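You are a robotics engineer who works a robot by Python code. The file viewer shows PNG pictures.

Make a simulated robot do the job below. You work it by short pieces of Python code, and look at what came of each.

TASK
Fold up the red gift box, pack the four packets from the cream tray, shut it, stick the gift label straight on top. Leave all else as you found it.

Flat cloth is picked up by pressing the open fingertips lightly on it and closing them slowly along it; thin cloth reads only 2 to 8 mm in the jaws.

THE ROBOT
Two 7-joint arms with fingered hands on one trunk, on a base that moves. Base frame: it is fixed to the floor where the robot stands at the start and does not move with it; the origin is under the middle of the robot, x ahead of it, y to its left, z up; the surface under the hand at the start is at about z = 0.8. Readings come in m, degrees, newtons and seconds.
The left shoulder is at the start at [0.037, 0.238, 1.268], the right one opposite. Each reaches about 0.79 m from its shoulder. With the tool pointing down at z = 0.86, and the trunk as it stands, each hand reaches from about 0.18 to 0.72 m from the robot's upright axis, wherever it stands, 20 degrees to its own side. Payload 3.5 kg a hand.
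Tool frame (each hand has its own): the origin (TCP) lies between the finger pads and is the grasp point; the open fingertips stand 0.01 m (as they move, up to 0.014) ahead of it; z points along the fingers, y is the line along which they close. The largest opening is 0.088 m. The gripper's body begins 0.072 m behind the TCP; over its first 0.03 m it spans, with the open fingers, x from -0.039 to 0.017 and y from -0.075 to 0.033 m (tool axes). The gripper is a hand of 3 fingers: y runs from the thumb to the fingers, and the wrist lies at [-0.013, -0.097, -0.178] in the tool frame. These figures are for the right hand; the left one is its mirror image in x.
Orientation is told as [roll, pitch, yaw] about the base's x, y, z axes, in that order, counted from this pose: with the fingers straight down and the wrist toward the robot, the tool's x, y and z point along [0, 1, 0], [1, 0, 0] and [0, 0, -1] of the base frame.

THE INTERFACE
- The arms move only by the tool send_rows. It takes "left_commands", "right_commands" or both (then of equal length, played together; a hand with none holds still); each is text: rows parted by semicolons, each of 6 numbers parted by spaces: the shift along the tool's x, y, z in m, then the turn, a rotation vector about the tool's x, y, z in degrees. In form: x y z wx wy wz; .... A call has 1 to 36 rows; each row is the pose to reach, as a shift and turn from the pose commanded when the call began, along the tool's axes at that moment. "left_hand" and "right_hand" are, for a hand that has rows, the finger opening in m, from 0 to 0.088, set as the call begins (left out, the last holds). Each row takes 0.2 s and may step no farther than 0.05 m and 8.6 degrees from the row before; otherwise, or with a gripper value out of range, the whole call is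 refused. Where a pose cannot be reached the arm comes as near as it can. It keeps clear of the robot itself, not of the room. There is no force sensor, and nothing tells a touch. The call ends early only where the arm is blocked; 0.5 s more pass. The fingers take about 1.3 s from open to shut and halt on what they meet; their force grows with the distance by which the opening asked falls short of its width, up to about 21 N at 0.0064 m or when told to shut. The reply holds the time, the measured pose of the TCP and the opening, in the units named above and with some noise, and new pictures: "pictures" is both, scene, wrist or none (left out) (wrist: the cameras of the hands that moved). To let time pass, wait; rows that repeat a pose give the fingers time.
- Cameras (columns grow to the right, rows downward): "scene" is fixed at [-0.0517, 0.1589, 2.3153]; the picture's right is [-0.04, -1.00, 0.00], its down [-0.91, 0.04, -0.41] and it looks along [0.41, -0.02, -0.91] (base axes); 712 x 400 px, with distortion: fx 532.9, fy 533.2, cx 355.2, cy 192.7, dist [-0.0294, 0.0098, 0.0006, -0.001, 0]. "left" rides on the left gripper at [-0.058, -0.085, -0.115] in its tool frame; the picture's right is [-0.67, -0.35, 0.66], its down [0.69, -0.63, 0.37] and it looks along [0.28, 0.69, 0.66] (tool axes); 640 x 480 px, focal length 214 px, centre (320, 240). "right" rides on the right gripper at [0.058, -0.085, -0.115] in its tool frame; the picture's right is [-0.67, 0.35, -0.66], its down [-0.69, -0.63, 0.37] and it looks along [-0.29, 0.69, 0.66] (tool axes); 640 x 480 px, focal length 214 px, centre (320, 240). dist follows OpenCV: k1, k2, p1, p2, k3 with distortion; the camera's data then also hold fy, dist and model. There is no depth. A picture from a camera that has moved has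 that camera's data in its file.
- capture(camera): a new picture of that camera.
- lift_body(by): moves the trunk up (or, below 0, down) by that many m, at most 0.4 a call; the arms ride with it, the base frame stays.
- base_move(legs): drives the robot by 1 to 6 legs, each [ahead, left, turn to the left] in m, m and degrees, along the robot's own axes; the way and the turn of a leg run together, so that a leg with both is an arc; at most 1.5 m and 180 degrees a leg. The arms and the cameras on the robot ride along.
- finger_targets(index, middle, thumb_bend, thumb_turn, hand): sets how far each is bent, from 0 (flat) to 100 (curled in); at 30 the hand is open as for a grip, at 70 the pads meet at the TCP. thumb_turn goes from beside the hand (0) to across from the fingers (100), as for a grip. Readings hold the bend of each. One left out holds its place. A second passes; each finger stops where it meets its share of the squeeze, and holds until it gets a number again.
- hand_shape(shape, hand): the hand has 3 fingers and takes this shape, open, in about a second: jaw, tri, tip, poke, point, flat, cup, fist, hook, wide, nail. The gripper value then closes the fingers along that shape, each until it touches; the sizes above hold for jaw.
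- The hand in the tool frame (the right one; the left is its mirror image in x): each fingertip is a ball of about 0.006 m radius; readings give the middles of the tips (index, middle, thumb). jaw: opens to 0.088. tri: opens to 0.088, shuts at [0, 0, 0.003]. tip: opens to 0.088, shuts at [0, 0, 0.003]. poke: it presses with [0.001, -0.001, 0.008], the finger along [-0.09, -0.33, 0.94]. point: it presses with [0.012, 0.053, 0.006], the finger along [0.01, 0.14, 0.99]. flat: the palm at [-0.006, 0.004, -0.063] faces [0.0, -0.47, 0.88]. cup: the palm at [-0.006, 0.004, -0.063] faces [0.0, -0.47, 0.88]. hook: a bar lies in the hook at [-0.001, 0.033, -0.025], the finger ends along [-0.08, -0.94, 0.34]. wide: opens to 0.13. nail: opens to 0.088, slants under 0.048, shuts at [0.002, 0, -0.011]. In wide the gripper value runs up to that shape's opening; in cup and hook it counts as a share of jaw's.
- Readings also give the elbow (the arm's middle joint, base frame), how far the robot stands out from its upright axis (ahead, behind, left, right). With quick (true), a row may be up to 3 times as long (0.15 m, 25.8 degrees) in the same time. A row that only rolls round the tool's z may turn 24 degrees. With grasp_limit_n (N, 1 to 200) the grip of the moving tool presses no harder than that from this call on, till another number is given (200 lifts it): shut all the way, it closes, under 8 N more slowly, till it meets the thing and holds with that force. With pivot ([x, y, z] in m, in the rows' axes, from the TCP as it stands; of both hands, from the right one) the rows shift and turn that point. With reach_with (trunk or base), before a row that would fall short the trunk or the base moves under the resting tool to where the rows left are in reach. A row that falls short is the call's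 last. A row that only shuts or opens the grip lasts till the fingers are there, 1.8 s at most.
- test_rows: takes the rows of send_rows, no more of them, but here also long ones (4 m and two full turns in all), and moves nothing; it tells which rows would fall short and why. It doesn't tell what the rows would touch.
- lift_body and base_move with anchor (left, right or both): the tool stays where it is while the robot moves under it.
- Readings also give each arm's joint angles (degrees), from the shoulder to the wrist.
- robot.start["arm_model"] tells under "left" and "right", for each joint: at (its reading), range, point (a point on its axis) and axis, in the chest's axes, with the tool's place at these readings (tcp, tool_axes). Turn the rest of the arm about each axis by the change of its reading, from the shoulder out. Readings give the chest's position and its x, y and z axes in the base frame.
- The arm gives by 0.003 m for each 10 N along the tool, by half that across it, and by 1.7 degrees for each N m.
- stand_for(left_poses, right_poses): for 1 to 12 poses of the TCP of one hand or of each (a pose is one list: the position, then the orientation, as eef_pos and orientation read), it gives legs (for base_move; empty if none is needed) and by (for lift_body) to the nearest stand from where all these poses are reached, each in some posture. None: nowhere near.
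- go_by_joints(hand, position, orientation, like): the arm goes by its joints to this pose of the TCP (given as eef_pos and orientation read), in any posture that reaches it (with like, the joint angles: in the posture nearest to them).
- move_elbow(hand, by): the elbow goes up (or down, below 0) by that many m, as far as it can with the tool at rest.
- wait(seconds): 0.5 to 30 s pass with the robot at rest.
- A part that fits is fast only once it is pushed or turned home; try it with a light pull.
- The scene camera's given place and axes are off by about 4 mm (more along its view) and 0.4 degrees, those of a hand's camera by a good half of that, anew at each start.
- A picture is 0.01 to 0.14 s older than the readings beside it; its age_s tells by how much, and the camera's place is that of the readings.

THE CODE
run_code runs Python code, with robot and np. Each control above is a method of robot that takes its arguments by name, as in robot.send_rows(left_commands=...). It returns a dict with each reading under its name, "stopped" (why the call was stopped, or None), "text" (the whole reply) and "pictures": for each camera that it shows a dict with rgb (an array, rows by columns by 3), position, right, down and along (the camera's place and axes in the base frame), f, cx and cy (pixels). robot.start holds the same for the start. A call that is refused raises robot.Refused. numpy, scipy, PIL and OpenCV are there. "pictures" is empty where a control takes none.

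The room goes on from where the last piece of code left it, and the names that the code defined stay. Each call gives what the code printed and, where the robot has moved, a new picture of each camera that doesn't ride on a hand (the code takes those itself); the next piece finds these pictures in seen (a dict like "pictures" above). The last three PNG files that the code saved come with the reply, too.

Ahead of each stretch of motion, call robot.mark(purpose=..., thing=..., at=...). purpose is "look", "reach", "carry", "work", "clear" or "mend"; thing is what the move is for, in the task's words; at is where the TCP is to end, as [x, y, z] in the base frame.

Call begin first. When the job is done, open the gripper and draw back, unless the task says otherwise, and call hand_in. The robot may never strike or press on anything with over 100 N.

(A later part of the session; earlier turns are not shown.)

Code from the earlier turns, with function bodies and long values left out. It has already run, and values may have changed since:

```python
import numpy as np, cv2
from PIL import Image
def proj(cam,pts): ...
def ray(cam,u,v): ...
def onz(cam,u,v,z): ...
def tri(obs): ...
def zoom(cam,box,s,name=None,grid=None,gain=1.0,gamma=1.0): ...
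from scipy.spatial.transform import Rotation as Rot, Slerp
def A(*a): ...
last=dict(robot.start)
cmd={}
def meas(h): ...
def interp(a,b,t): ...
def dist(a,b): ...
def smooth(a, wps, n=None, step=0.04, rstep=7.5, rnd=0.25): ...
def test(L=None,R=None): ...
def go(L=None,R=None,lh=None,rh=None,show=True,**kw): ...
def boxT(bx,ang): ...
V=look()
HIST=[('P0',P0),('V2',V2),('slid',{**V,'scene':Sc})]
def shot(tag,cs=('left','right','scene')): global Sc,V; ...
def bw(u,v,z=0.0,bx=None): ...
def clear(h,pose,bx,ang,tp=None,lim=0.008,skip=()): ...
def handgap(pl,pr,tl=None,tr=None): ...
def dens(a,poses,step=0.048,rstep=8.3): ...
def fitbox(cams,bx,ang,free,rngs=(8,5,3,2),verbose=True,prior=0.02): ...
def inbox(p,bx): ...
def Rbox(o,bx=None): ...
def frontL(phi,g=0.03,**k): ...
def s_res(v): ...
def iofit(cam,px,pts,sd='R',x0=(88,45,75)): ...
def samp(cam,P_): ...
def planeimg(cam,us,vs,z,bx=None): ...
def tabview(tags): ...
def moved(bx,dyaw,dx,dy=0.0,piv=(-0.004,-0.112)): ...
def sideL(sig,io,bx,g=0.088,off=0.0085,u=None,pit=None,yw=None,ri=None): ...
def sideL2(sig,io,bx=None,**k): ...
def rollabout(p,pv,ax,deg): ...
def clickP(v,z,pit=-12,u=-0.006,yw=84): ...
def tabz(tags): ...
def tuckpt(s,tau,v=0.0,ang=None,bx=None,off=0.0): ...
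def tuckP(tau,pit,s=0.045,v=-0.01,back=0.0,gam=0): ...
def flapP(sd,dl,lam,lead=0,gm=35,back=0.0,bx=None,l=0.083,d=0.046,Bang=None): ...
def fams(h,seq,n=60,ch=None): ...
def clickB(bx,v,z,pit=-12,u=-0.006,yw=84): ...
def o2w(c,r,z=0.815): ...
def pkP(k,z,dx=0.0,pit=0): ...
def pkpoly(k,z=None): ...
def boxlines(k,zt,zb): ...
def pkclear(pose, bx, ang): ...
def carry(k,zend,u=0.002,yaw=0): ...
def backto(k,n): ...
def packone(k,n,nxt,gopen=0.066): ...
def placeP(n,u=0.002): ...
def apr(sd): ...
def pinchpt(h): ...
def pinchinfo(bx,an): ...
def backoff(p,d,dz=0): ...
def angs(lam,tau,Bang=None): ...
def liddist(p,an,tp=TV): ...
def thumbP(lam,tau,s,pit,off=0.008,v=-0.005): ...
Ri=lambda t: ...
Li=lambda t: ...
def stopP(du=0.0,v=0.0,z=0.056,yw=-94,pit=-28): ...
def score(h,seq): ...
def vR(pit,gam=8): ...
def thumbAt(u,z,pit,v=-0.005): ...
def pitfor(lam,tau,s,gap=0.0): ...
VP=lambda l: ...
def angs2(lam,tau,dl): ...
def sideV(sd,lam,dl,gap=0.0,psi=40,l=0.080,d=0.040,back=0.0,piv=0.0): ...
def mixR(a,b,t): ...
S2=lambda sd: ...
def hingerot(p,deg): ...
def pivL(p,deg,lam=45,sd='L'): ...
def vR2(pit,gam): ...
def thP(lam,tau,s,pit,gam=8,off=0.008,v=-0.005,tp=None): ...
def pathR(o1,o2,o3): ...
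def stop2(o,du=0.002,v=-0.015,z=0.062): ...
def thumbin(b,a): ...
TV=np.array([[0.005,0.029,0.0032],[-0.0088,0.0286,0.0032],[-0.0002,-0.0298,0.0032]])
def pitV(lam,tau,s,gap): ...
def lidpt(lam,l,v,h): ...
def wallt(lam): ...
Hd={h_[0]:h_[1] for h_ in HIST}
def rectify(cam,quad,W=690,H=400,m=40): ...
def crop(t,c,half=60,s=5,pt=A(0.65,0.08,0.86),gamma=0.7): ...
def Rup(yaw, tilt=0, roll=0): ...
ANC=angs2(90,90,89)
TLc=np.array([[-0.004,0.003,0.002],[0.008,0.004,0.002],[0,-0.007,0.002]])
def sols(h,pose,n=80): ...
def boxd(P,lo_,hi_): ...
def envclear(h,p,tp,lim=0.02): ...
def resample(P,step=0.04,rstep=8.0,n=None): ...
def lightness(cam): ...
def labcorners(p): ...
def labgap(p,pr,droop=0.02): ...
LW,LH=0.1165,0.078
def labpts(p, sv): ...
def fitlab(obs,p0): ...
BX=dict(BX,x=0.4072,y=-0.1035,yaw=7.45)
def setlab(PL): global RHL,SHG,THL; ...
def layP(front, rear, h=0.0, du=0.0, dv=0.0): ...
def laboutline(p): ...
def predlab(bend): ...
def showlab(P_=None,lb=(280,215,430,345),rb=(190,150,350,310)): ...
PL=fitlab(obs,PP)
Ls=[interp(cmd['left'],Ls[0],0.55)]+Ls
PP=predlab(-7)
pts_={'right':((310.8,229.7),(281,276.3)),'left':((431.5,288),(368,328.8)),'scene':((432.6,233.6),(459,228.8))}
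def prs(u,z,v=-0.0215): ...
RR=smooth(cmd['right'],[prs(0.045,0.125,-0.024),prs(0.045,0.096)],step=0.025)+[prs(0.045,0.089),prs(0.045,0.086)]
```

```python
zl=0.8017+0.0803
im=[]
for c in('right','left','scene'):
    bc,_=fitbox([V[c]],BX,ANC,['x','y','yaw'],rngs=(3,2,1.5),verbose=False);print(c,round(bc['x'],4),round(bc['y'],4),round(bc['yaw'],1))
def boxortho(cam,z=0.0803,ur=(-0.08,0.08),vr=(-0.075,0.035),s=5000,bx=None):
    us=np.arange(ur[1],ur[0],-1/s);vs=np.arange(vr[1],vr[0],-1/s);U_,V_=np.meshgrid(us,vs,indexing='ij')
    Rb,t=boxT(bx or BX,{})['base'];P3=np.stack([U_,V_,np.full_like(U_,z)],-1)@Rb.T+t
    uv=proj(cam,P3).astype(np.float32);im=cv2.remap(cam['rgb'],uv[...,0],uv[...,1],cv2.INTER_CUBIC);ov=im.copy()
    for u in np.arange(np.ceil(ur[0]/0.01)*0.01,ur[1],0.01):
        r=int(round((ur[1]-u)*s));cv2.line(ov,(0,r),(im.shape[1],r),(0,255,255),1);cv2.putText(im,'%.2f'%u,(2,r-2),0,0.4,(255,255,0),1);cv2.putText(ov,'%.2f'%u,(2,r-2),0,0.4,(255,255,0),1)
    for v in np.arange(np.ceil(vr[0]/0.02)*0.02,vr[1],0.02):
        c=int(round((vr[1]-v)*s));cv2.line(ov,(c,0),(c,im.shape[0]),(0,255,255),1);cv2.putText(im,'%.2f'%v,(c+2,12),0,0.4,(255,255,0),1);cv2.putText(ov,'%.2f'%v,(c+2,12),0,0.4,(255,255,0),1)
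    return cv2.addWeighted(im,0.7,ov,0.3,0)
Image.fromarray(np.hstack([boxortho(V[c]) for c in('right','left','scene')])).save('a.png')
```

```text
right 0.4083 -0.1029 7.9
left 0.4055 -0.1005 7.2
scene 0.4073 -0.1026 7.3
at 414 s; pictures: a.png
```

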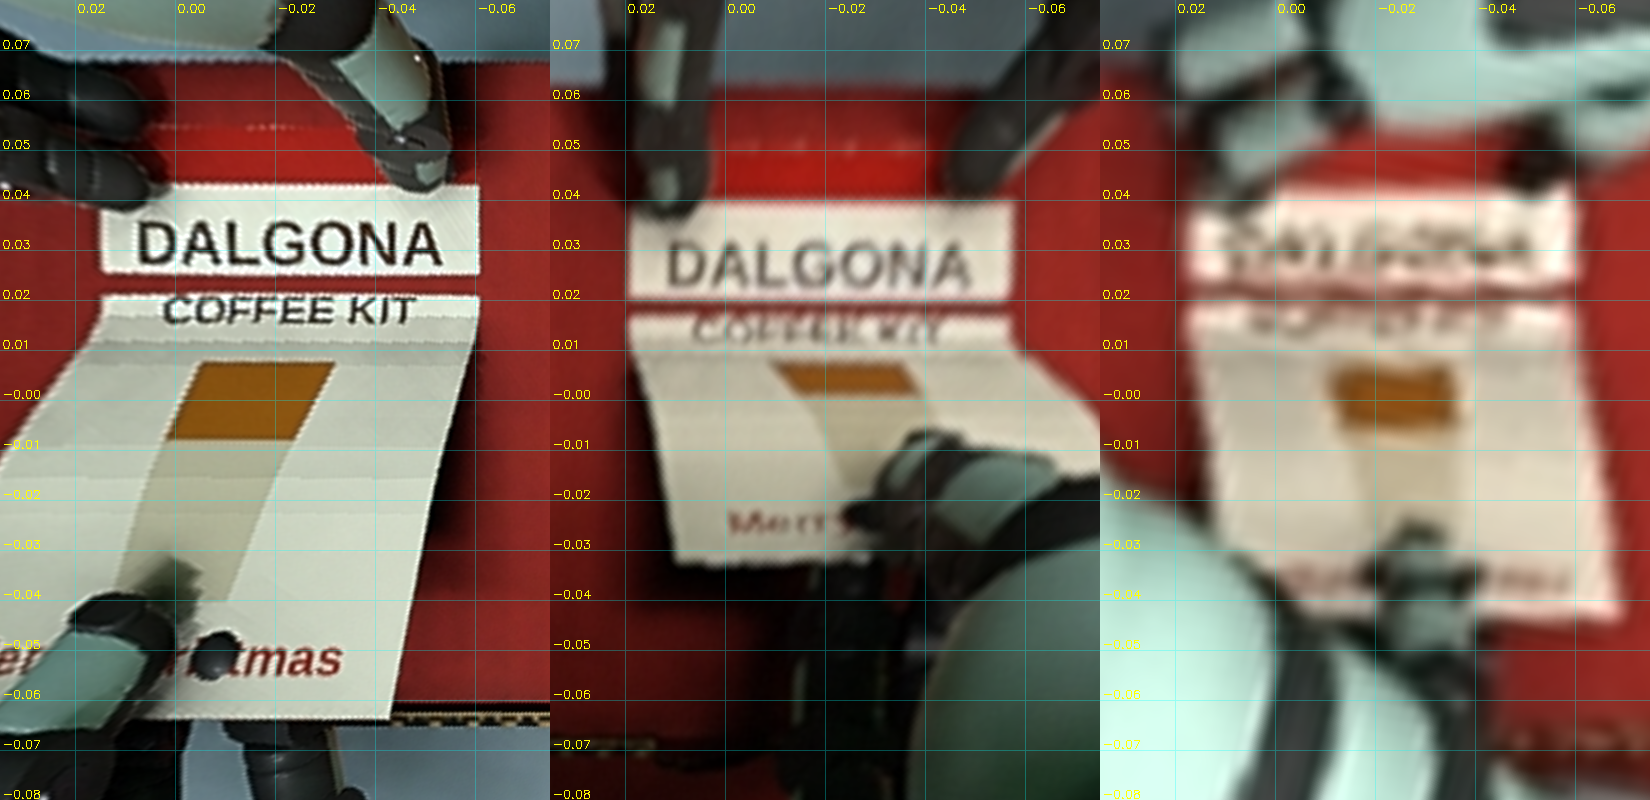

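```python
c0=cmd['left'];eu=boxT(BX,{})['base'][0][:,0]
Ls=[(c0[0]-eu*d+A(0,0,dz),c0[1]) for d,dz in((0.002,0.0),(0.012,0.001),(0.026,0.003),(0.036,0.006))]
T14=np.array([[-0.005,0.013,0.003],[0.009,0.013,0.003],[0,-0.014,0.002]])
print([clear('left',p,BX,ANC,T14,lim=0.006) for p in [c0]+Ls],score('left',Ls))
robot.mark(purpose='clear',thing='gift label',at=[float(v_) for v_ in Ls[-1][0]])
go(Ls,None,lh=0.014)
print(last['left_fingertips'])
shot('k7');showlab(None,lb=(280,170,460,345),rb=(100,120,400,400))
```

```text
['index2/F:3 index2/lid:3 index2/tuck:3 index3/F:5 index3/lid:5 index3/tuck:5', 'index2/F:3 index2/lid:3 index2/tuck:3 index3/F:4 index3/lid:5 index3/tuck:5', '', '', ''] (np.float64(0.006370637068072942), np.float64(28.147301484209038), np.float64(3.034673780281608), array([ 117,   22, -105,  116,   87,  -83,  -20]))
t 415.9 stopped None
left [ 0.331  -0.1373  0.9152] [  15.    67.7 -158.6] err mm [ 1.5 -0.8 -0.8] 0.1deg gap 0.014 [63.0, 64.0, 63.0, 100.0] q [117.1, 21.9, -105.2, 116.1, 86.9, -82.8, -19.3] elb [0.261, 0.0785, 1.24]
right [ 0.455  -0.1187  0.8904] [-0.2 -0.1 97.6] err mm [0.4 0.3 2.7] 0.3deg gap 0.048 [49.0, 49.0, 46.0, 100.0] q [84.2, 33.0, -70.3, 65.2, 133.2, -73.4, -37.4] elb [0.2684, -0.4074, 1.0976]
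  | left joints allow a turn about the tool's z of: [40.0, -210.0]
[[-0.0036, 0.014, 0.004], [0.009, 0.0138, 0.0035], [0.0001, -0.0139, 0.0021]]
at 416 s; pictures: scene, l.png, r.png, a.png
```

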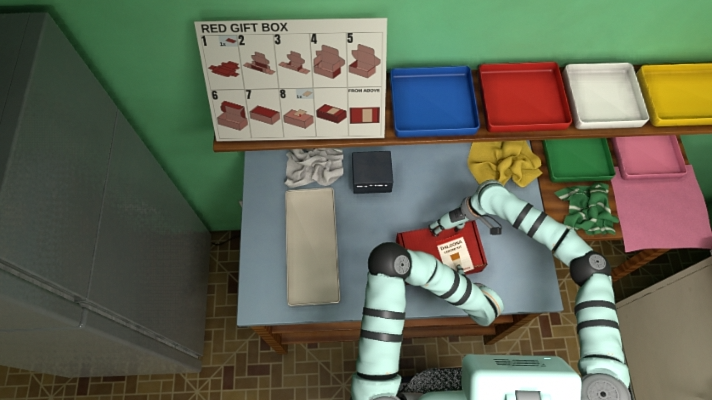

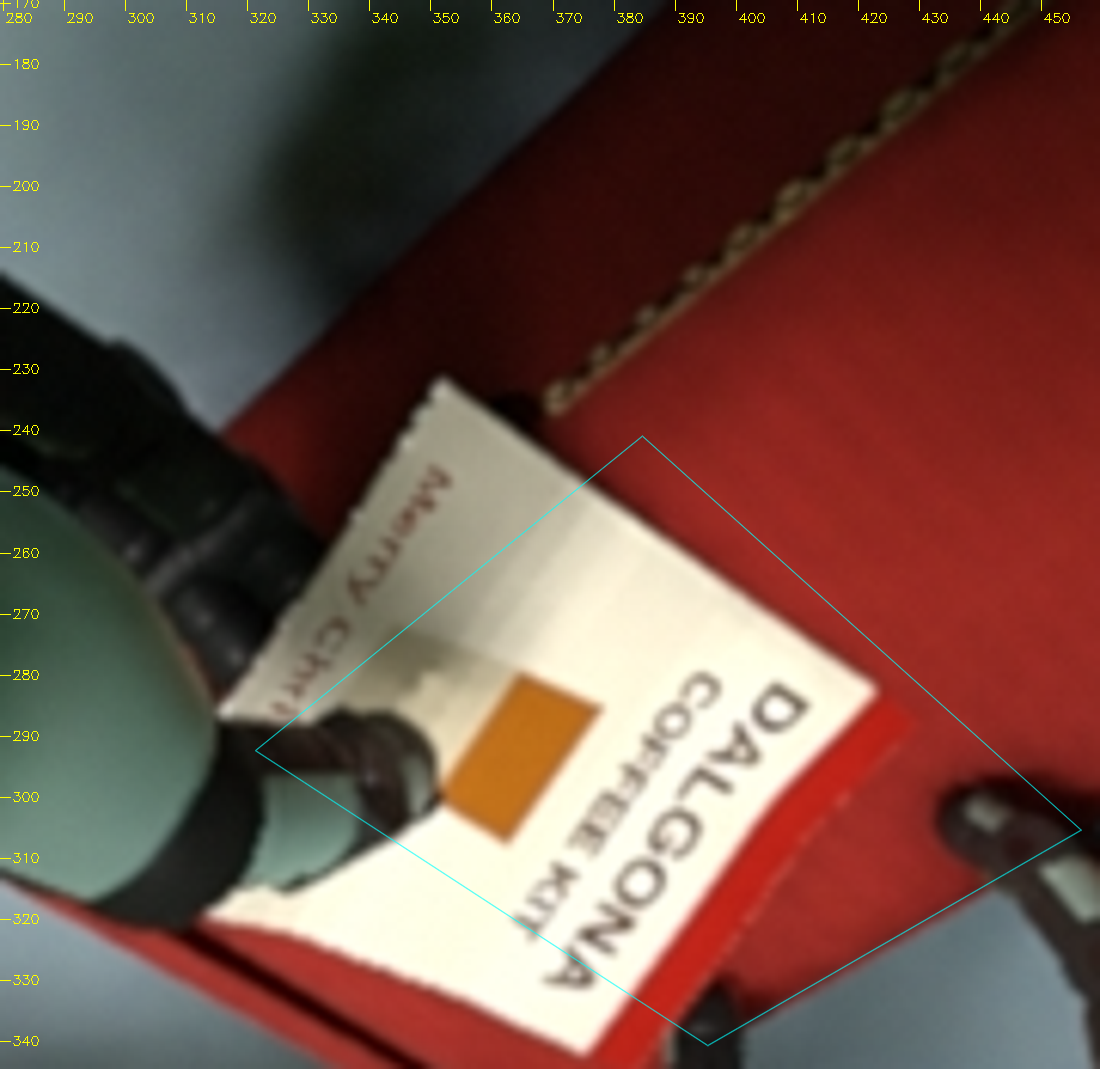

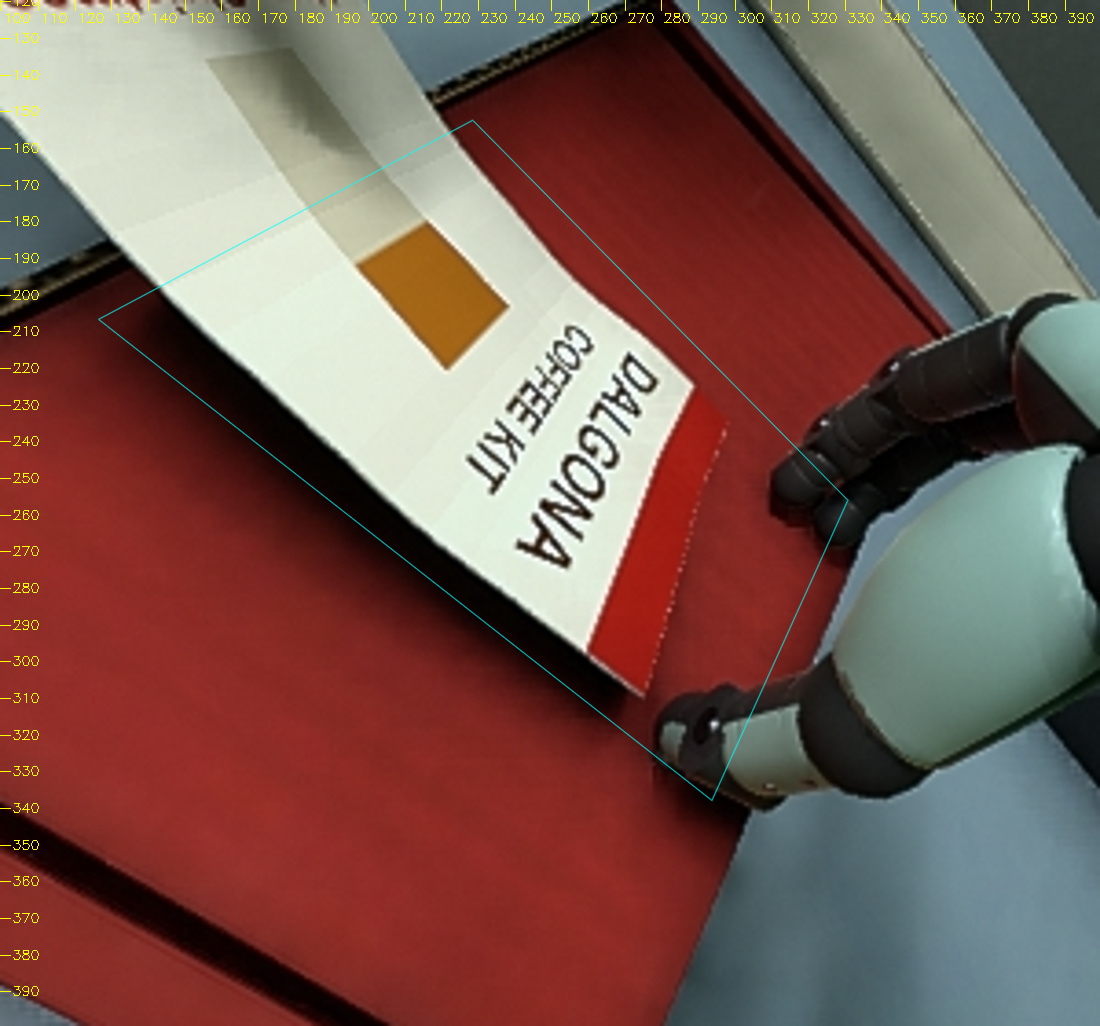

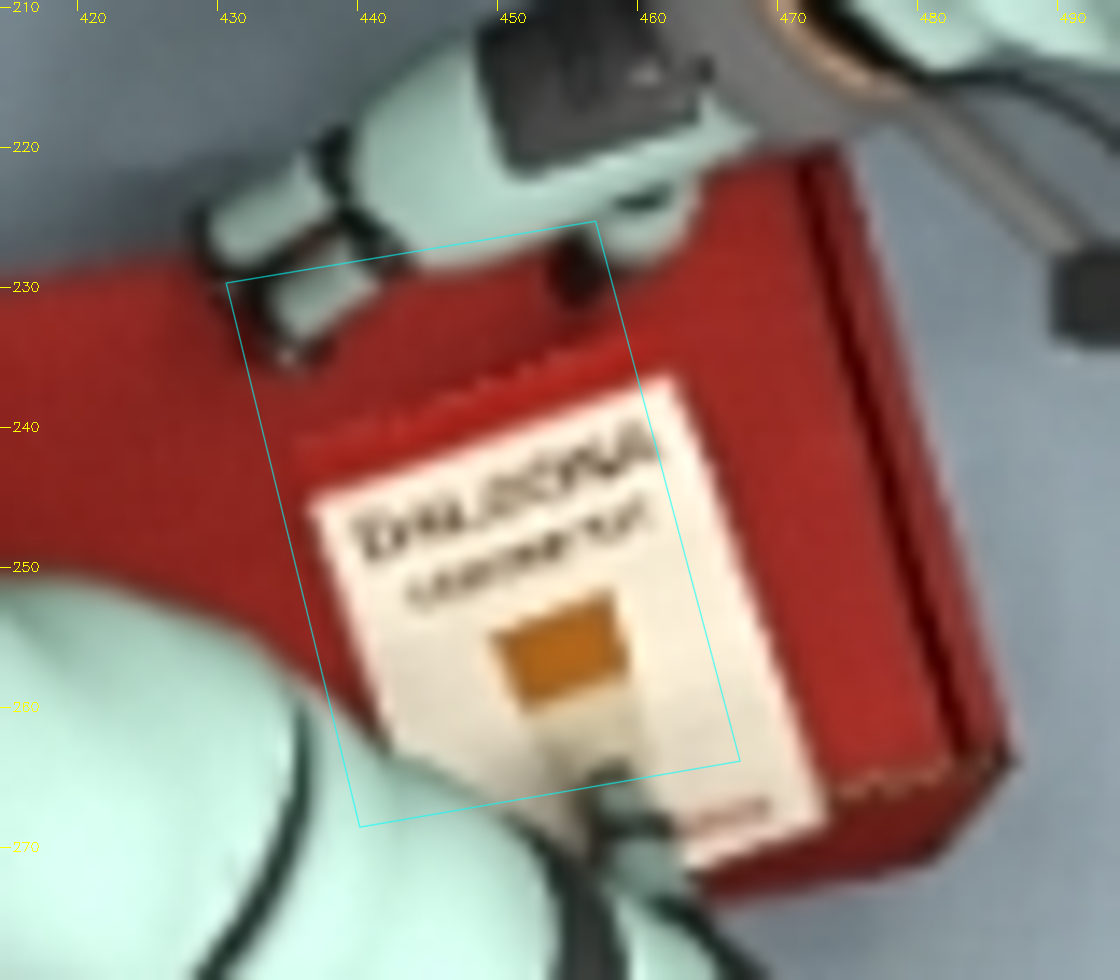

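```python
zoom(V['right'],(20,20,340,340),3.6,'r.png',grid=20,gamma=0.7);zoom(V['left'],(250,200,450,360),6,'l.png',grid=10,gamma=0.6);zoom(Hd['k6']['right'],(120,90,300,230),6,'a.png',grid=10,gamma=0.7);None
```

```text
Traceback (most recent call last):
  File "code274", line 1, in <module>
    zoom(V['right'],(20,20,340,340),3.6,'r.png',grid=20,gamma=0.7);zoom(V['left'],(250,200,450,360),6,'l.png',grid=10,gamma=0.6);zoom(Hd['k6']['right'],(120,90,300,230),6,'a.png',grid=10,gamma=0.7);None
                                                                                                                                      ~~^^^^^^
KeyError: 'k6'
at 416 s; pictures: r.png, l.png
```

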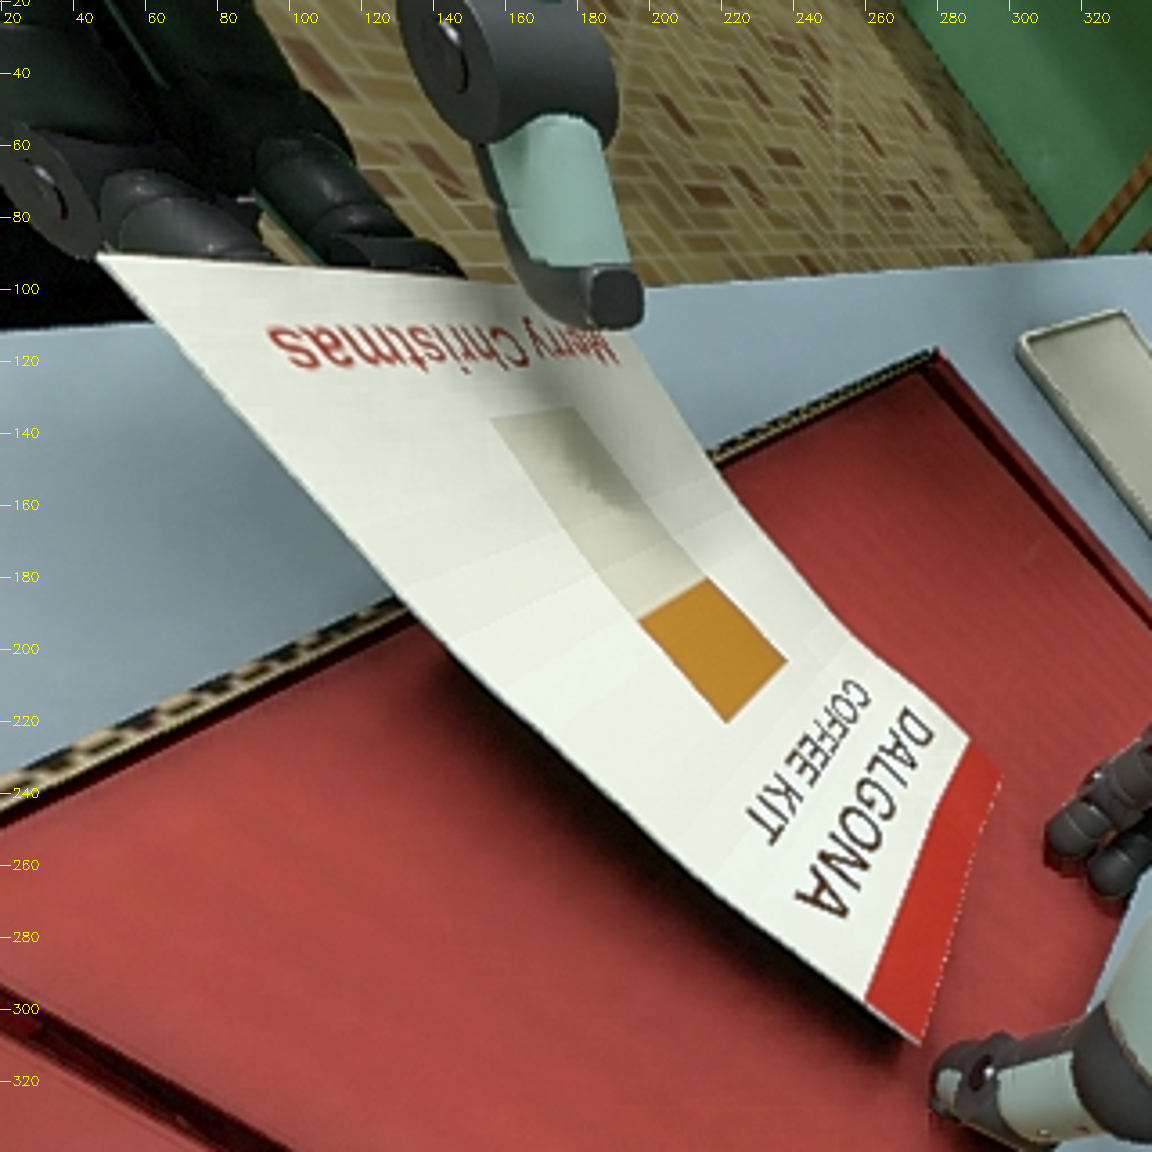

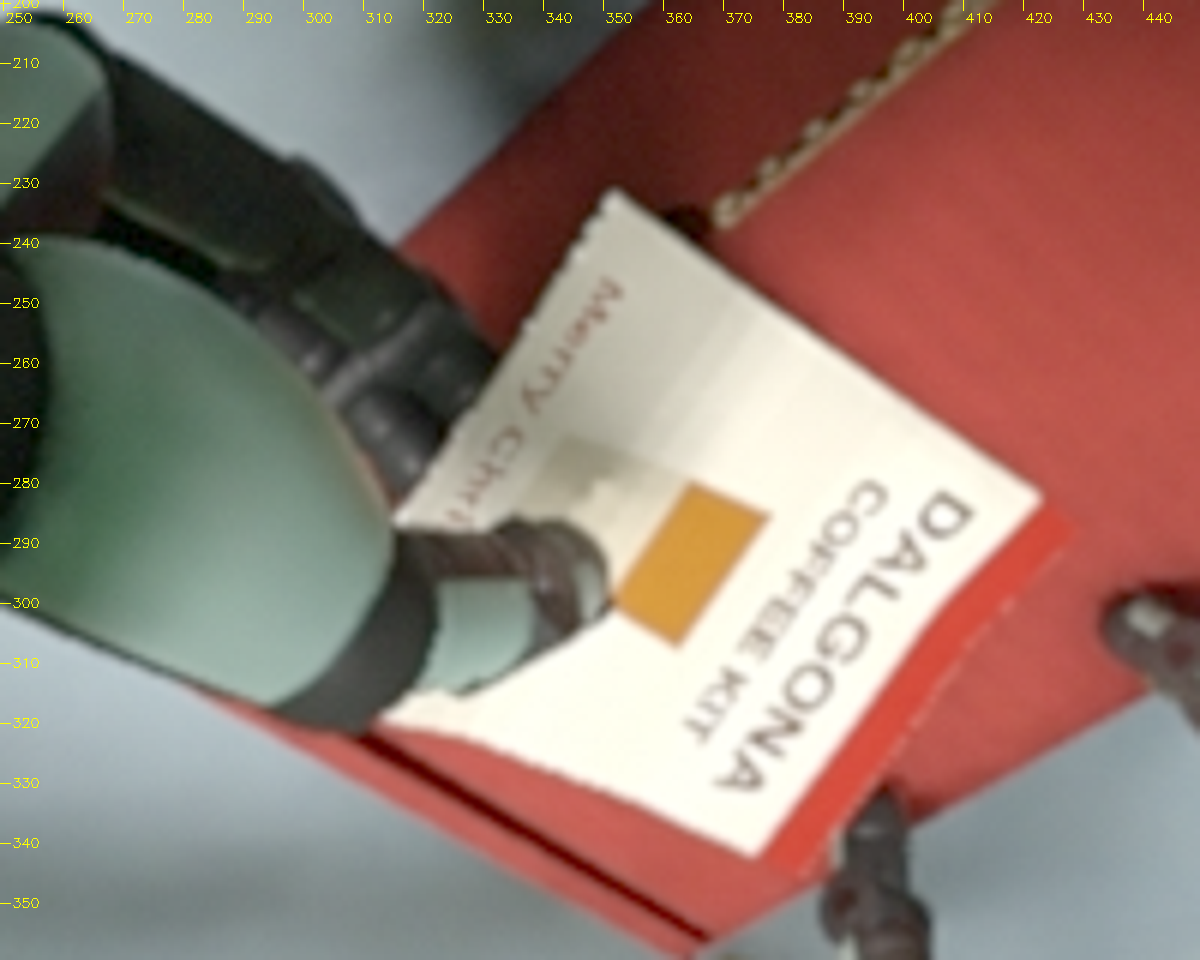

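```python
Hd={h_[0]:h_[1] for h_ in HIST}
m=meas('left');P7={}
for k,o_ in dict(FR=[('right',46.5,90),('scene',473.5,268.3)],cupL=[('right',179,132.5),('left',344,272)],M=[('right',190.5,121),('left',353.3,248.3)],
  oNR=[('right',196.8,192),('left',351.3,300.3)],oNL=[('right',215.7,180),('left',364.7,279.5)],oFL=[('right',238.3,203),('left',377.8,285.2)],oFR=[('right',221.3,220.7),('left',362.2,307.6)],
  sL=[('right',289,224.5),('left',423.5,282.3)],sR=[('right',259.3,297.8),('left',375.3,342.5)],sM=[('right',278.5,244),('left',405,302)]).items():
    p,e=tri([(V[c],u,v) for c,u,v in o_]);P7[k]=p;print(k,inbox(p,BX).round(4),np.round(e[0],4),'tool',(m[1].T@(p-m[0])).round(4))
# near-left corner: on its left-camera ray, 0.078 from the near-right corner
d=ray(V['left'],351.5,230.5);c_=V['left']['position'];tt=np.linspace(0.1,0.19,901);dd=np.linalg.norm(c_+tt[:,None]*d-P7['M'],axis=1);i=np.argmin(abs(dd-0.0165)+ (tt>tt[np.argmin(dd)])*1);P7['FL']=c_+tt[i]*d
print('FL',inbox(P7['FL'],BX).round(4),(m[1].T@(P7['FL']-m[0])).round(4),np.linalg.norm(P7['FL']-P7['FR']),dd.min())
print([inbox(m[0]+m[1]@A(*t),BX).round(4) for t in last['left_fingertips']],last['right_fingertips'])
```

```text
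FR [-0.0837 -0.0619  0.121 ] 0.0007 tool [ 0.0389 -0.0021 -0.0049]
cupL [-0.0718 -0.0172  0.0984] 0.0001 tool [-0.0079  0.0104  0.0128]
M [-0.0792  0.0012  0.0925] 0.0002 tool [-0.0268  0.0169  0.0075]
oNR [-0.042  -0.0367  0.096 ] 0.0003 tool [0.0113 0.0034 0.0421]
oNL [-0.0444 -0.016   0.0881] 0.0008 tool [-0.0101  0.0097  0.042 ]
oFL [-0.0263 -0.0142  0.0842] 0.0013 tool [-0.0122  0.0065  0.0603]
oFR [-0.0237 -0.0384  0.0928] 0.0009 tool [ 0.0127 -0.0002  0.0604]
sL [0.0118 0.0136 0.0754] 0.0006 tool [-0.0408 -0.0019  0.0979]
sR [ 0.019  -0.0612  0.0982] 0.0001 tool [ 0.0359 -0.0188  0.099 ]
sM [ 0.0137 -0.0127  0.0808] 0.0002 tool [-0.0141 -0.0052  0.0987]
FL [-0.0923  0.0112  0.0935] [-0.0367  0.0199 -0.0054] 0.07867056654497073 0.013886177673736138
[array([-0.0814, -0.0215,  0.0987]), array([-0.0818, -0.034 ,  0.1003]), array([-0.0729, -0.0225,  0.1256])] [[0.0048, 0.0296, 0.0027], [-0.0092, 0.0291, 0.004], [0.0, -0.0302, 0.0025]]
at 416 s; pictures: none, as the robot has not moved
```

```python
shot('k8')
zoom(V['right'],(20,20,340,340),3.6,'r.png',grid=20,gamma=0.7);zoom(V['left'],(250,200,450,360),6,'l.png',grid=10,gamma=0.6)
zoom(Hd['k6']['right'],(120,90,300,230),6,'a.png',grid=10,gamma=0.7);None
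```

```text
at 416 s; pictures: r.png, l.png, a.png
```

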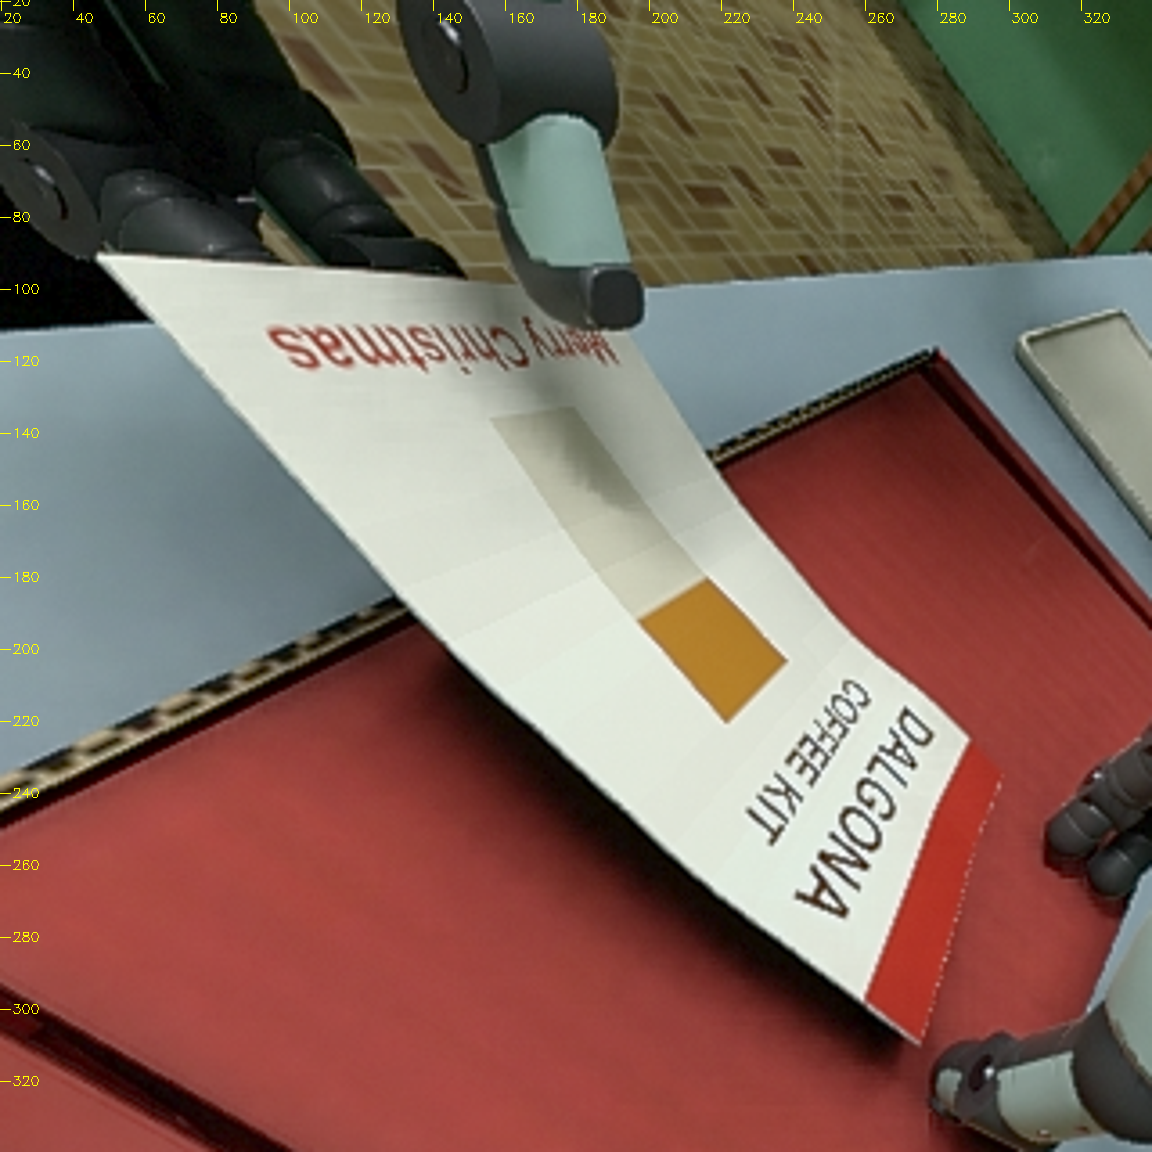

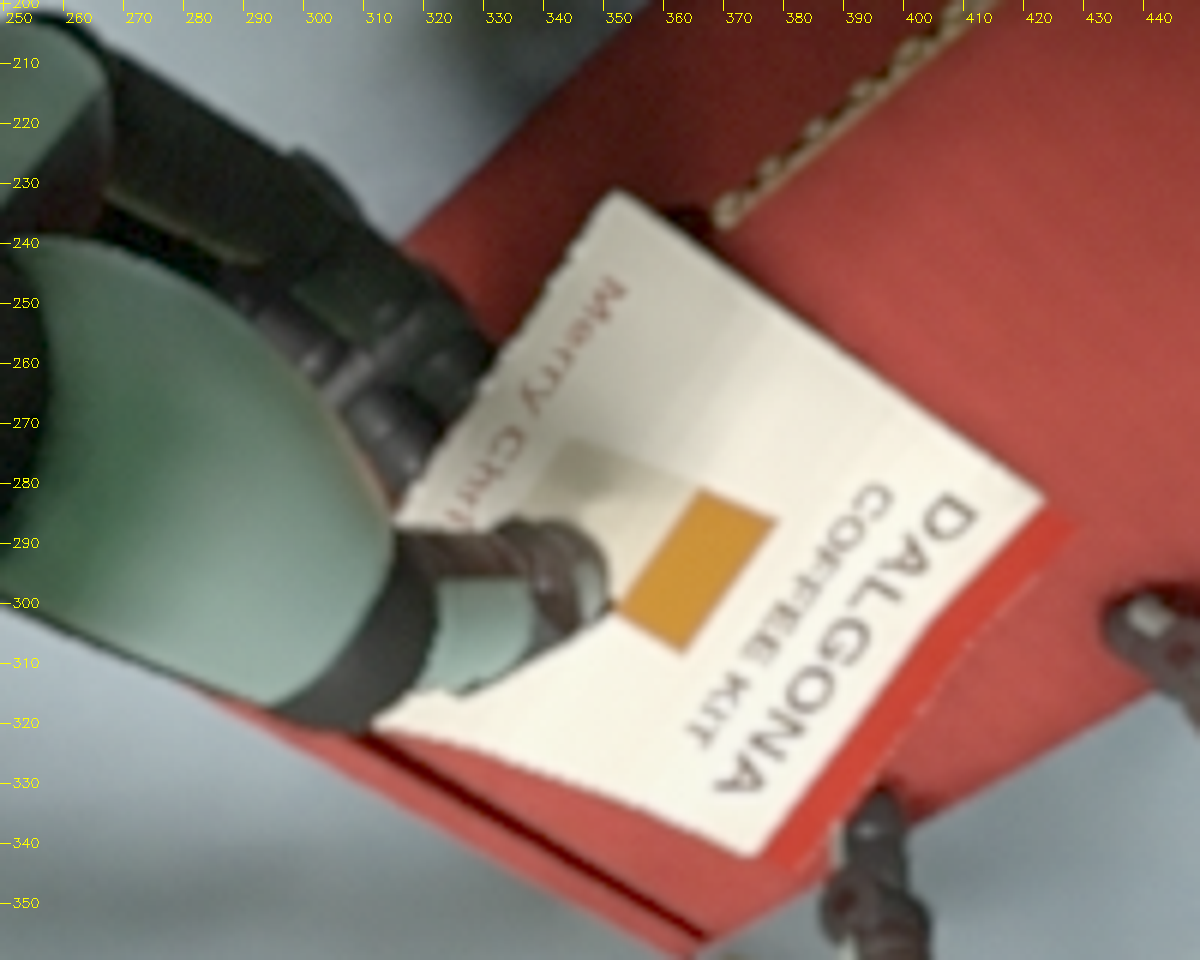

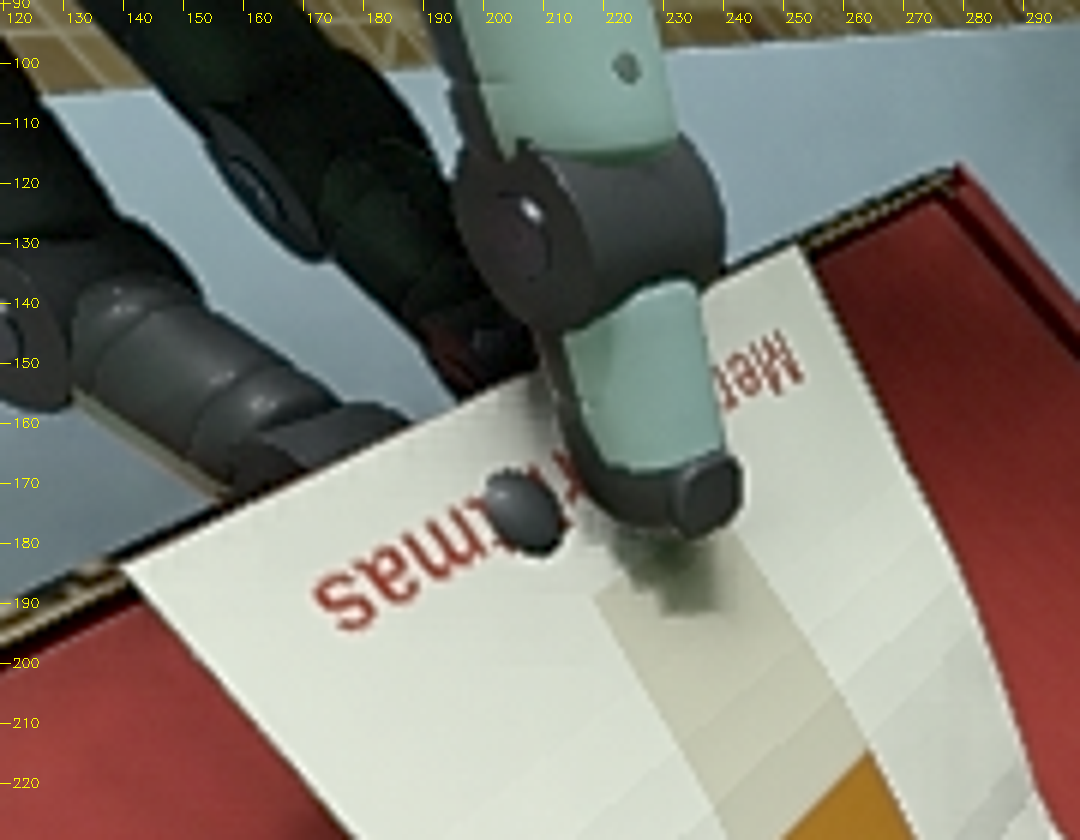

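```python
def frame_from(o_,xp,FL,FR):
    ey=(FL-FR)/np.linalg.norm(FL-FR);ex=xp-o_;ex/=np.linalg.norm(ex);ez=np.cross(ex,ey);ez/=np.linalg.norm(ez);ey=np.cross(ez,ex);Rm=np.c_[ex,ey,ez]
    return np.r_[o_,Rot.from_matrix(Rm).as_euler('ZYX',degrees=True),0,0.039]
PL=frame_from((P7['FL']+P7['FR'])/2,(P7['oNL']+P7['oNR'])/2,P7['FL'],P7['FR']);print(PL.round(4))
setlab(PL);UF=0.059;VT=-0.020
T14=np.array(last['left_fingertips'])
for fr,re_,h in((10,30,0.008),(20,14,0),(30,0,0),(35,0,0),(40,0,0)):
    p=layP(fr,re_,h);print(fr,re_,inbox(p[0],BX).round(4),np.round(dist(cmd['left'],p),3),clear('left',p,BX,ANC,T14,lim=0.008))
p1=layP(8,29,0.008,du=-0.004)
LL=smooth(cmd['left'],[(cmd['left'][0]+A(0,0,0.03),mixR(cmd['left'][1],p1[1],0.65)),p1],step=0.015,rstep=5)
print(len(LL),score('left',LL+dens(p1,[layP(35,0)])),[inbox(p[0],BX).round(3).tolist() for p in LL])
TP=np.array([[0.005,0.0195,0.003],[-0.009,0.0195,0.003],[0,-0.02,0.003]])
for u in(0.039,0.0,-0.005): print(u,handgap(layP(35,0),prs(u,0.085),T14,TP))
print(test(LL,None))
```

```text
[  0.3232  -0.14     0.9089   6.1839  18.7112 -21.927    0.       0.039 ]
label edge in tool [ 0.0011  0.0089 -0.0051]
10 30 [-0.0395 -0.0214  0.142 ] [ 0.05 23.3 ] 
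20 14 [-0.0446 -0.0214  0.1193] [ 0.037 21.51 ] 
30 0 [-0.0431 -0.0214  0.1051] [ 0.039 24.085] middle2/F:5 middle3/lid:5 middle2/lid:6 middle2/tuck:6 middle3/F:6 middle3/tuck:6 index2/F:7 index2/lid:7 index2/tuck:7 index3/lid:7 index3/F:8 index3/tuck:8
35 0 [-0.0409 -0.0214  0.1072] [ 0.041 26.701] middle3/lid:7
40 0 [-0.0386 -0.0214  0.1091] [ 0.043 29.919] 
7 (np.float64(0.014582171430840743), np.float64(28.856082222345705), np.float64(7.625977818427707), array([ 113,   21, -101,   95,  115,  -90,  -61])) [[-0.081, -0.023, 0.119], [-0.081, -0.023, 0.128], [-0.08, -0.023, 0.135], [-0.075, -0.022, 0.141], [-0.063, -0.022, 0.142], [-0.05, -0.022, 0.14], [-0.045, -0.021, 0.14]]
0.039 (np.float64(0.05255876383068976), 'thumb3', 'thumb1')
0.0 (np.float64(0.02008856412130306), 'thumb3', 'thumb1')
-0.005 (np.float64(0.016821599499642105), 'thumb3', 'thumb1')
every row is in reach
left fingertips at the last pose, as now bent (base frame): [[0.365, -0.123, 0.931], [0.366, -0.136, 0.926], [0.37, -0.134, 0.954]]
at 416 s; pictures: scene
```

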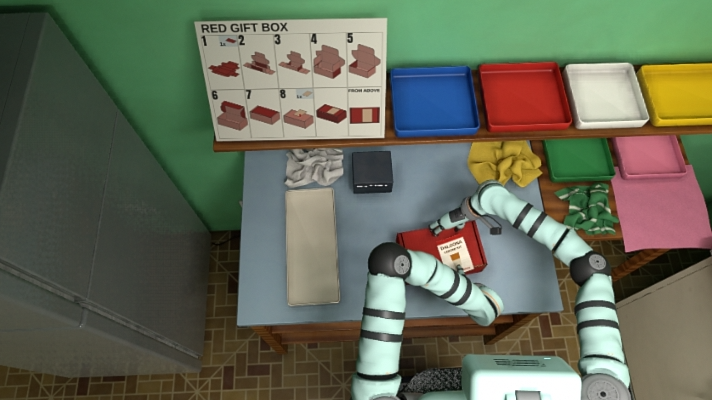

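```python
RR=smooth(cmd['right'],[prs(0.040,0.14,-0.0205)],n=4)
robot.mark(purpose='mend',thing='gift label',at=[float(v_) for v_ in p1[0]])
go(LL,RR,rh=0.027)
shot('k9');print(last['left_fingertips'])
TGT=np.array([bw(UF-LW*a,VT+b*LH/2,0.0797) for a,b in((0,1),(0,-1),(1,-1),(1,1))])
showlab(None,lb=(270,200,450,350),rb=(150,100,360,330))
```

```text
t 418.1 stopped None
left [ 0.367  -0.1326  0.9402] [-55.5  70.6 130.8] err mm [ 1.3 -2.1 -1.2] 0.2deg gap 0.0155 [64.0, 64.0, 63.0, 100.0] q [124.5, 12.3, -111.0, 105.5, 100.5, -94.5, -30.4] elb [0.244, 0.0231, 1.2575]
right [ 0.4487 -0.1187  0.9417] [ 0.  -0.2 97.6] err mm [-0.8 -0.1  0. ] 0.2deg gap 0.0283 [58.0, 58.0, 57.0, 100.0] q [89.3, 36.5, -70.9, 69.7, 137.0, -75.7, -32.3] elb [0.2671, -0.4175, 1.1289]
  | left joints allow a turn about the tool's z of: [10.0, -240.0] / right joints allow a turn about the tool's z of: [170.0, -40.0]
[[-0.0051, 0.0135, 0.0032], [0.009, 0.0138, 0.0035], [0.0001, -0.0139, 0.0021]]
at 418 s; pictures: scene, l.png, r.png, a.png
```

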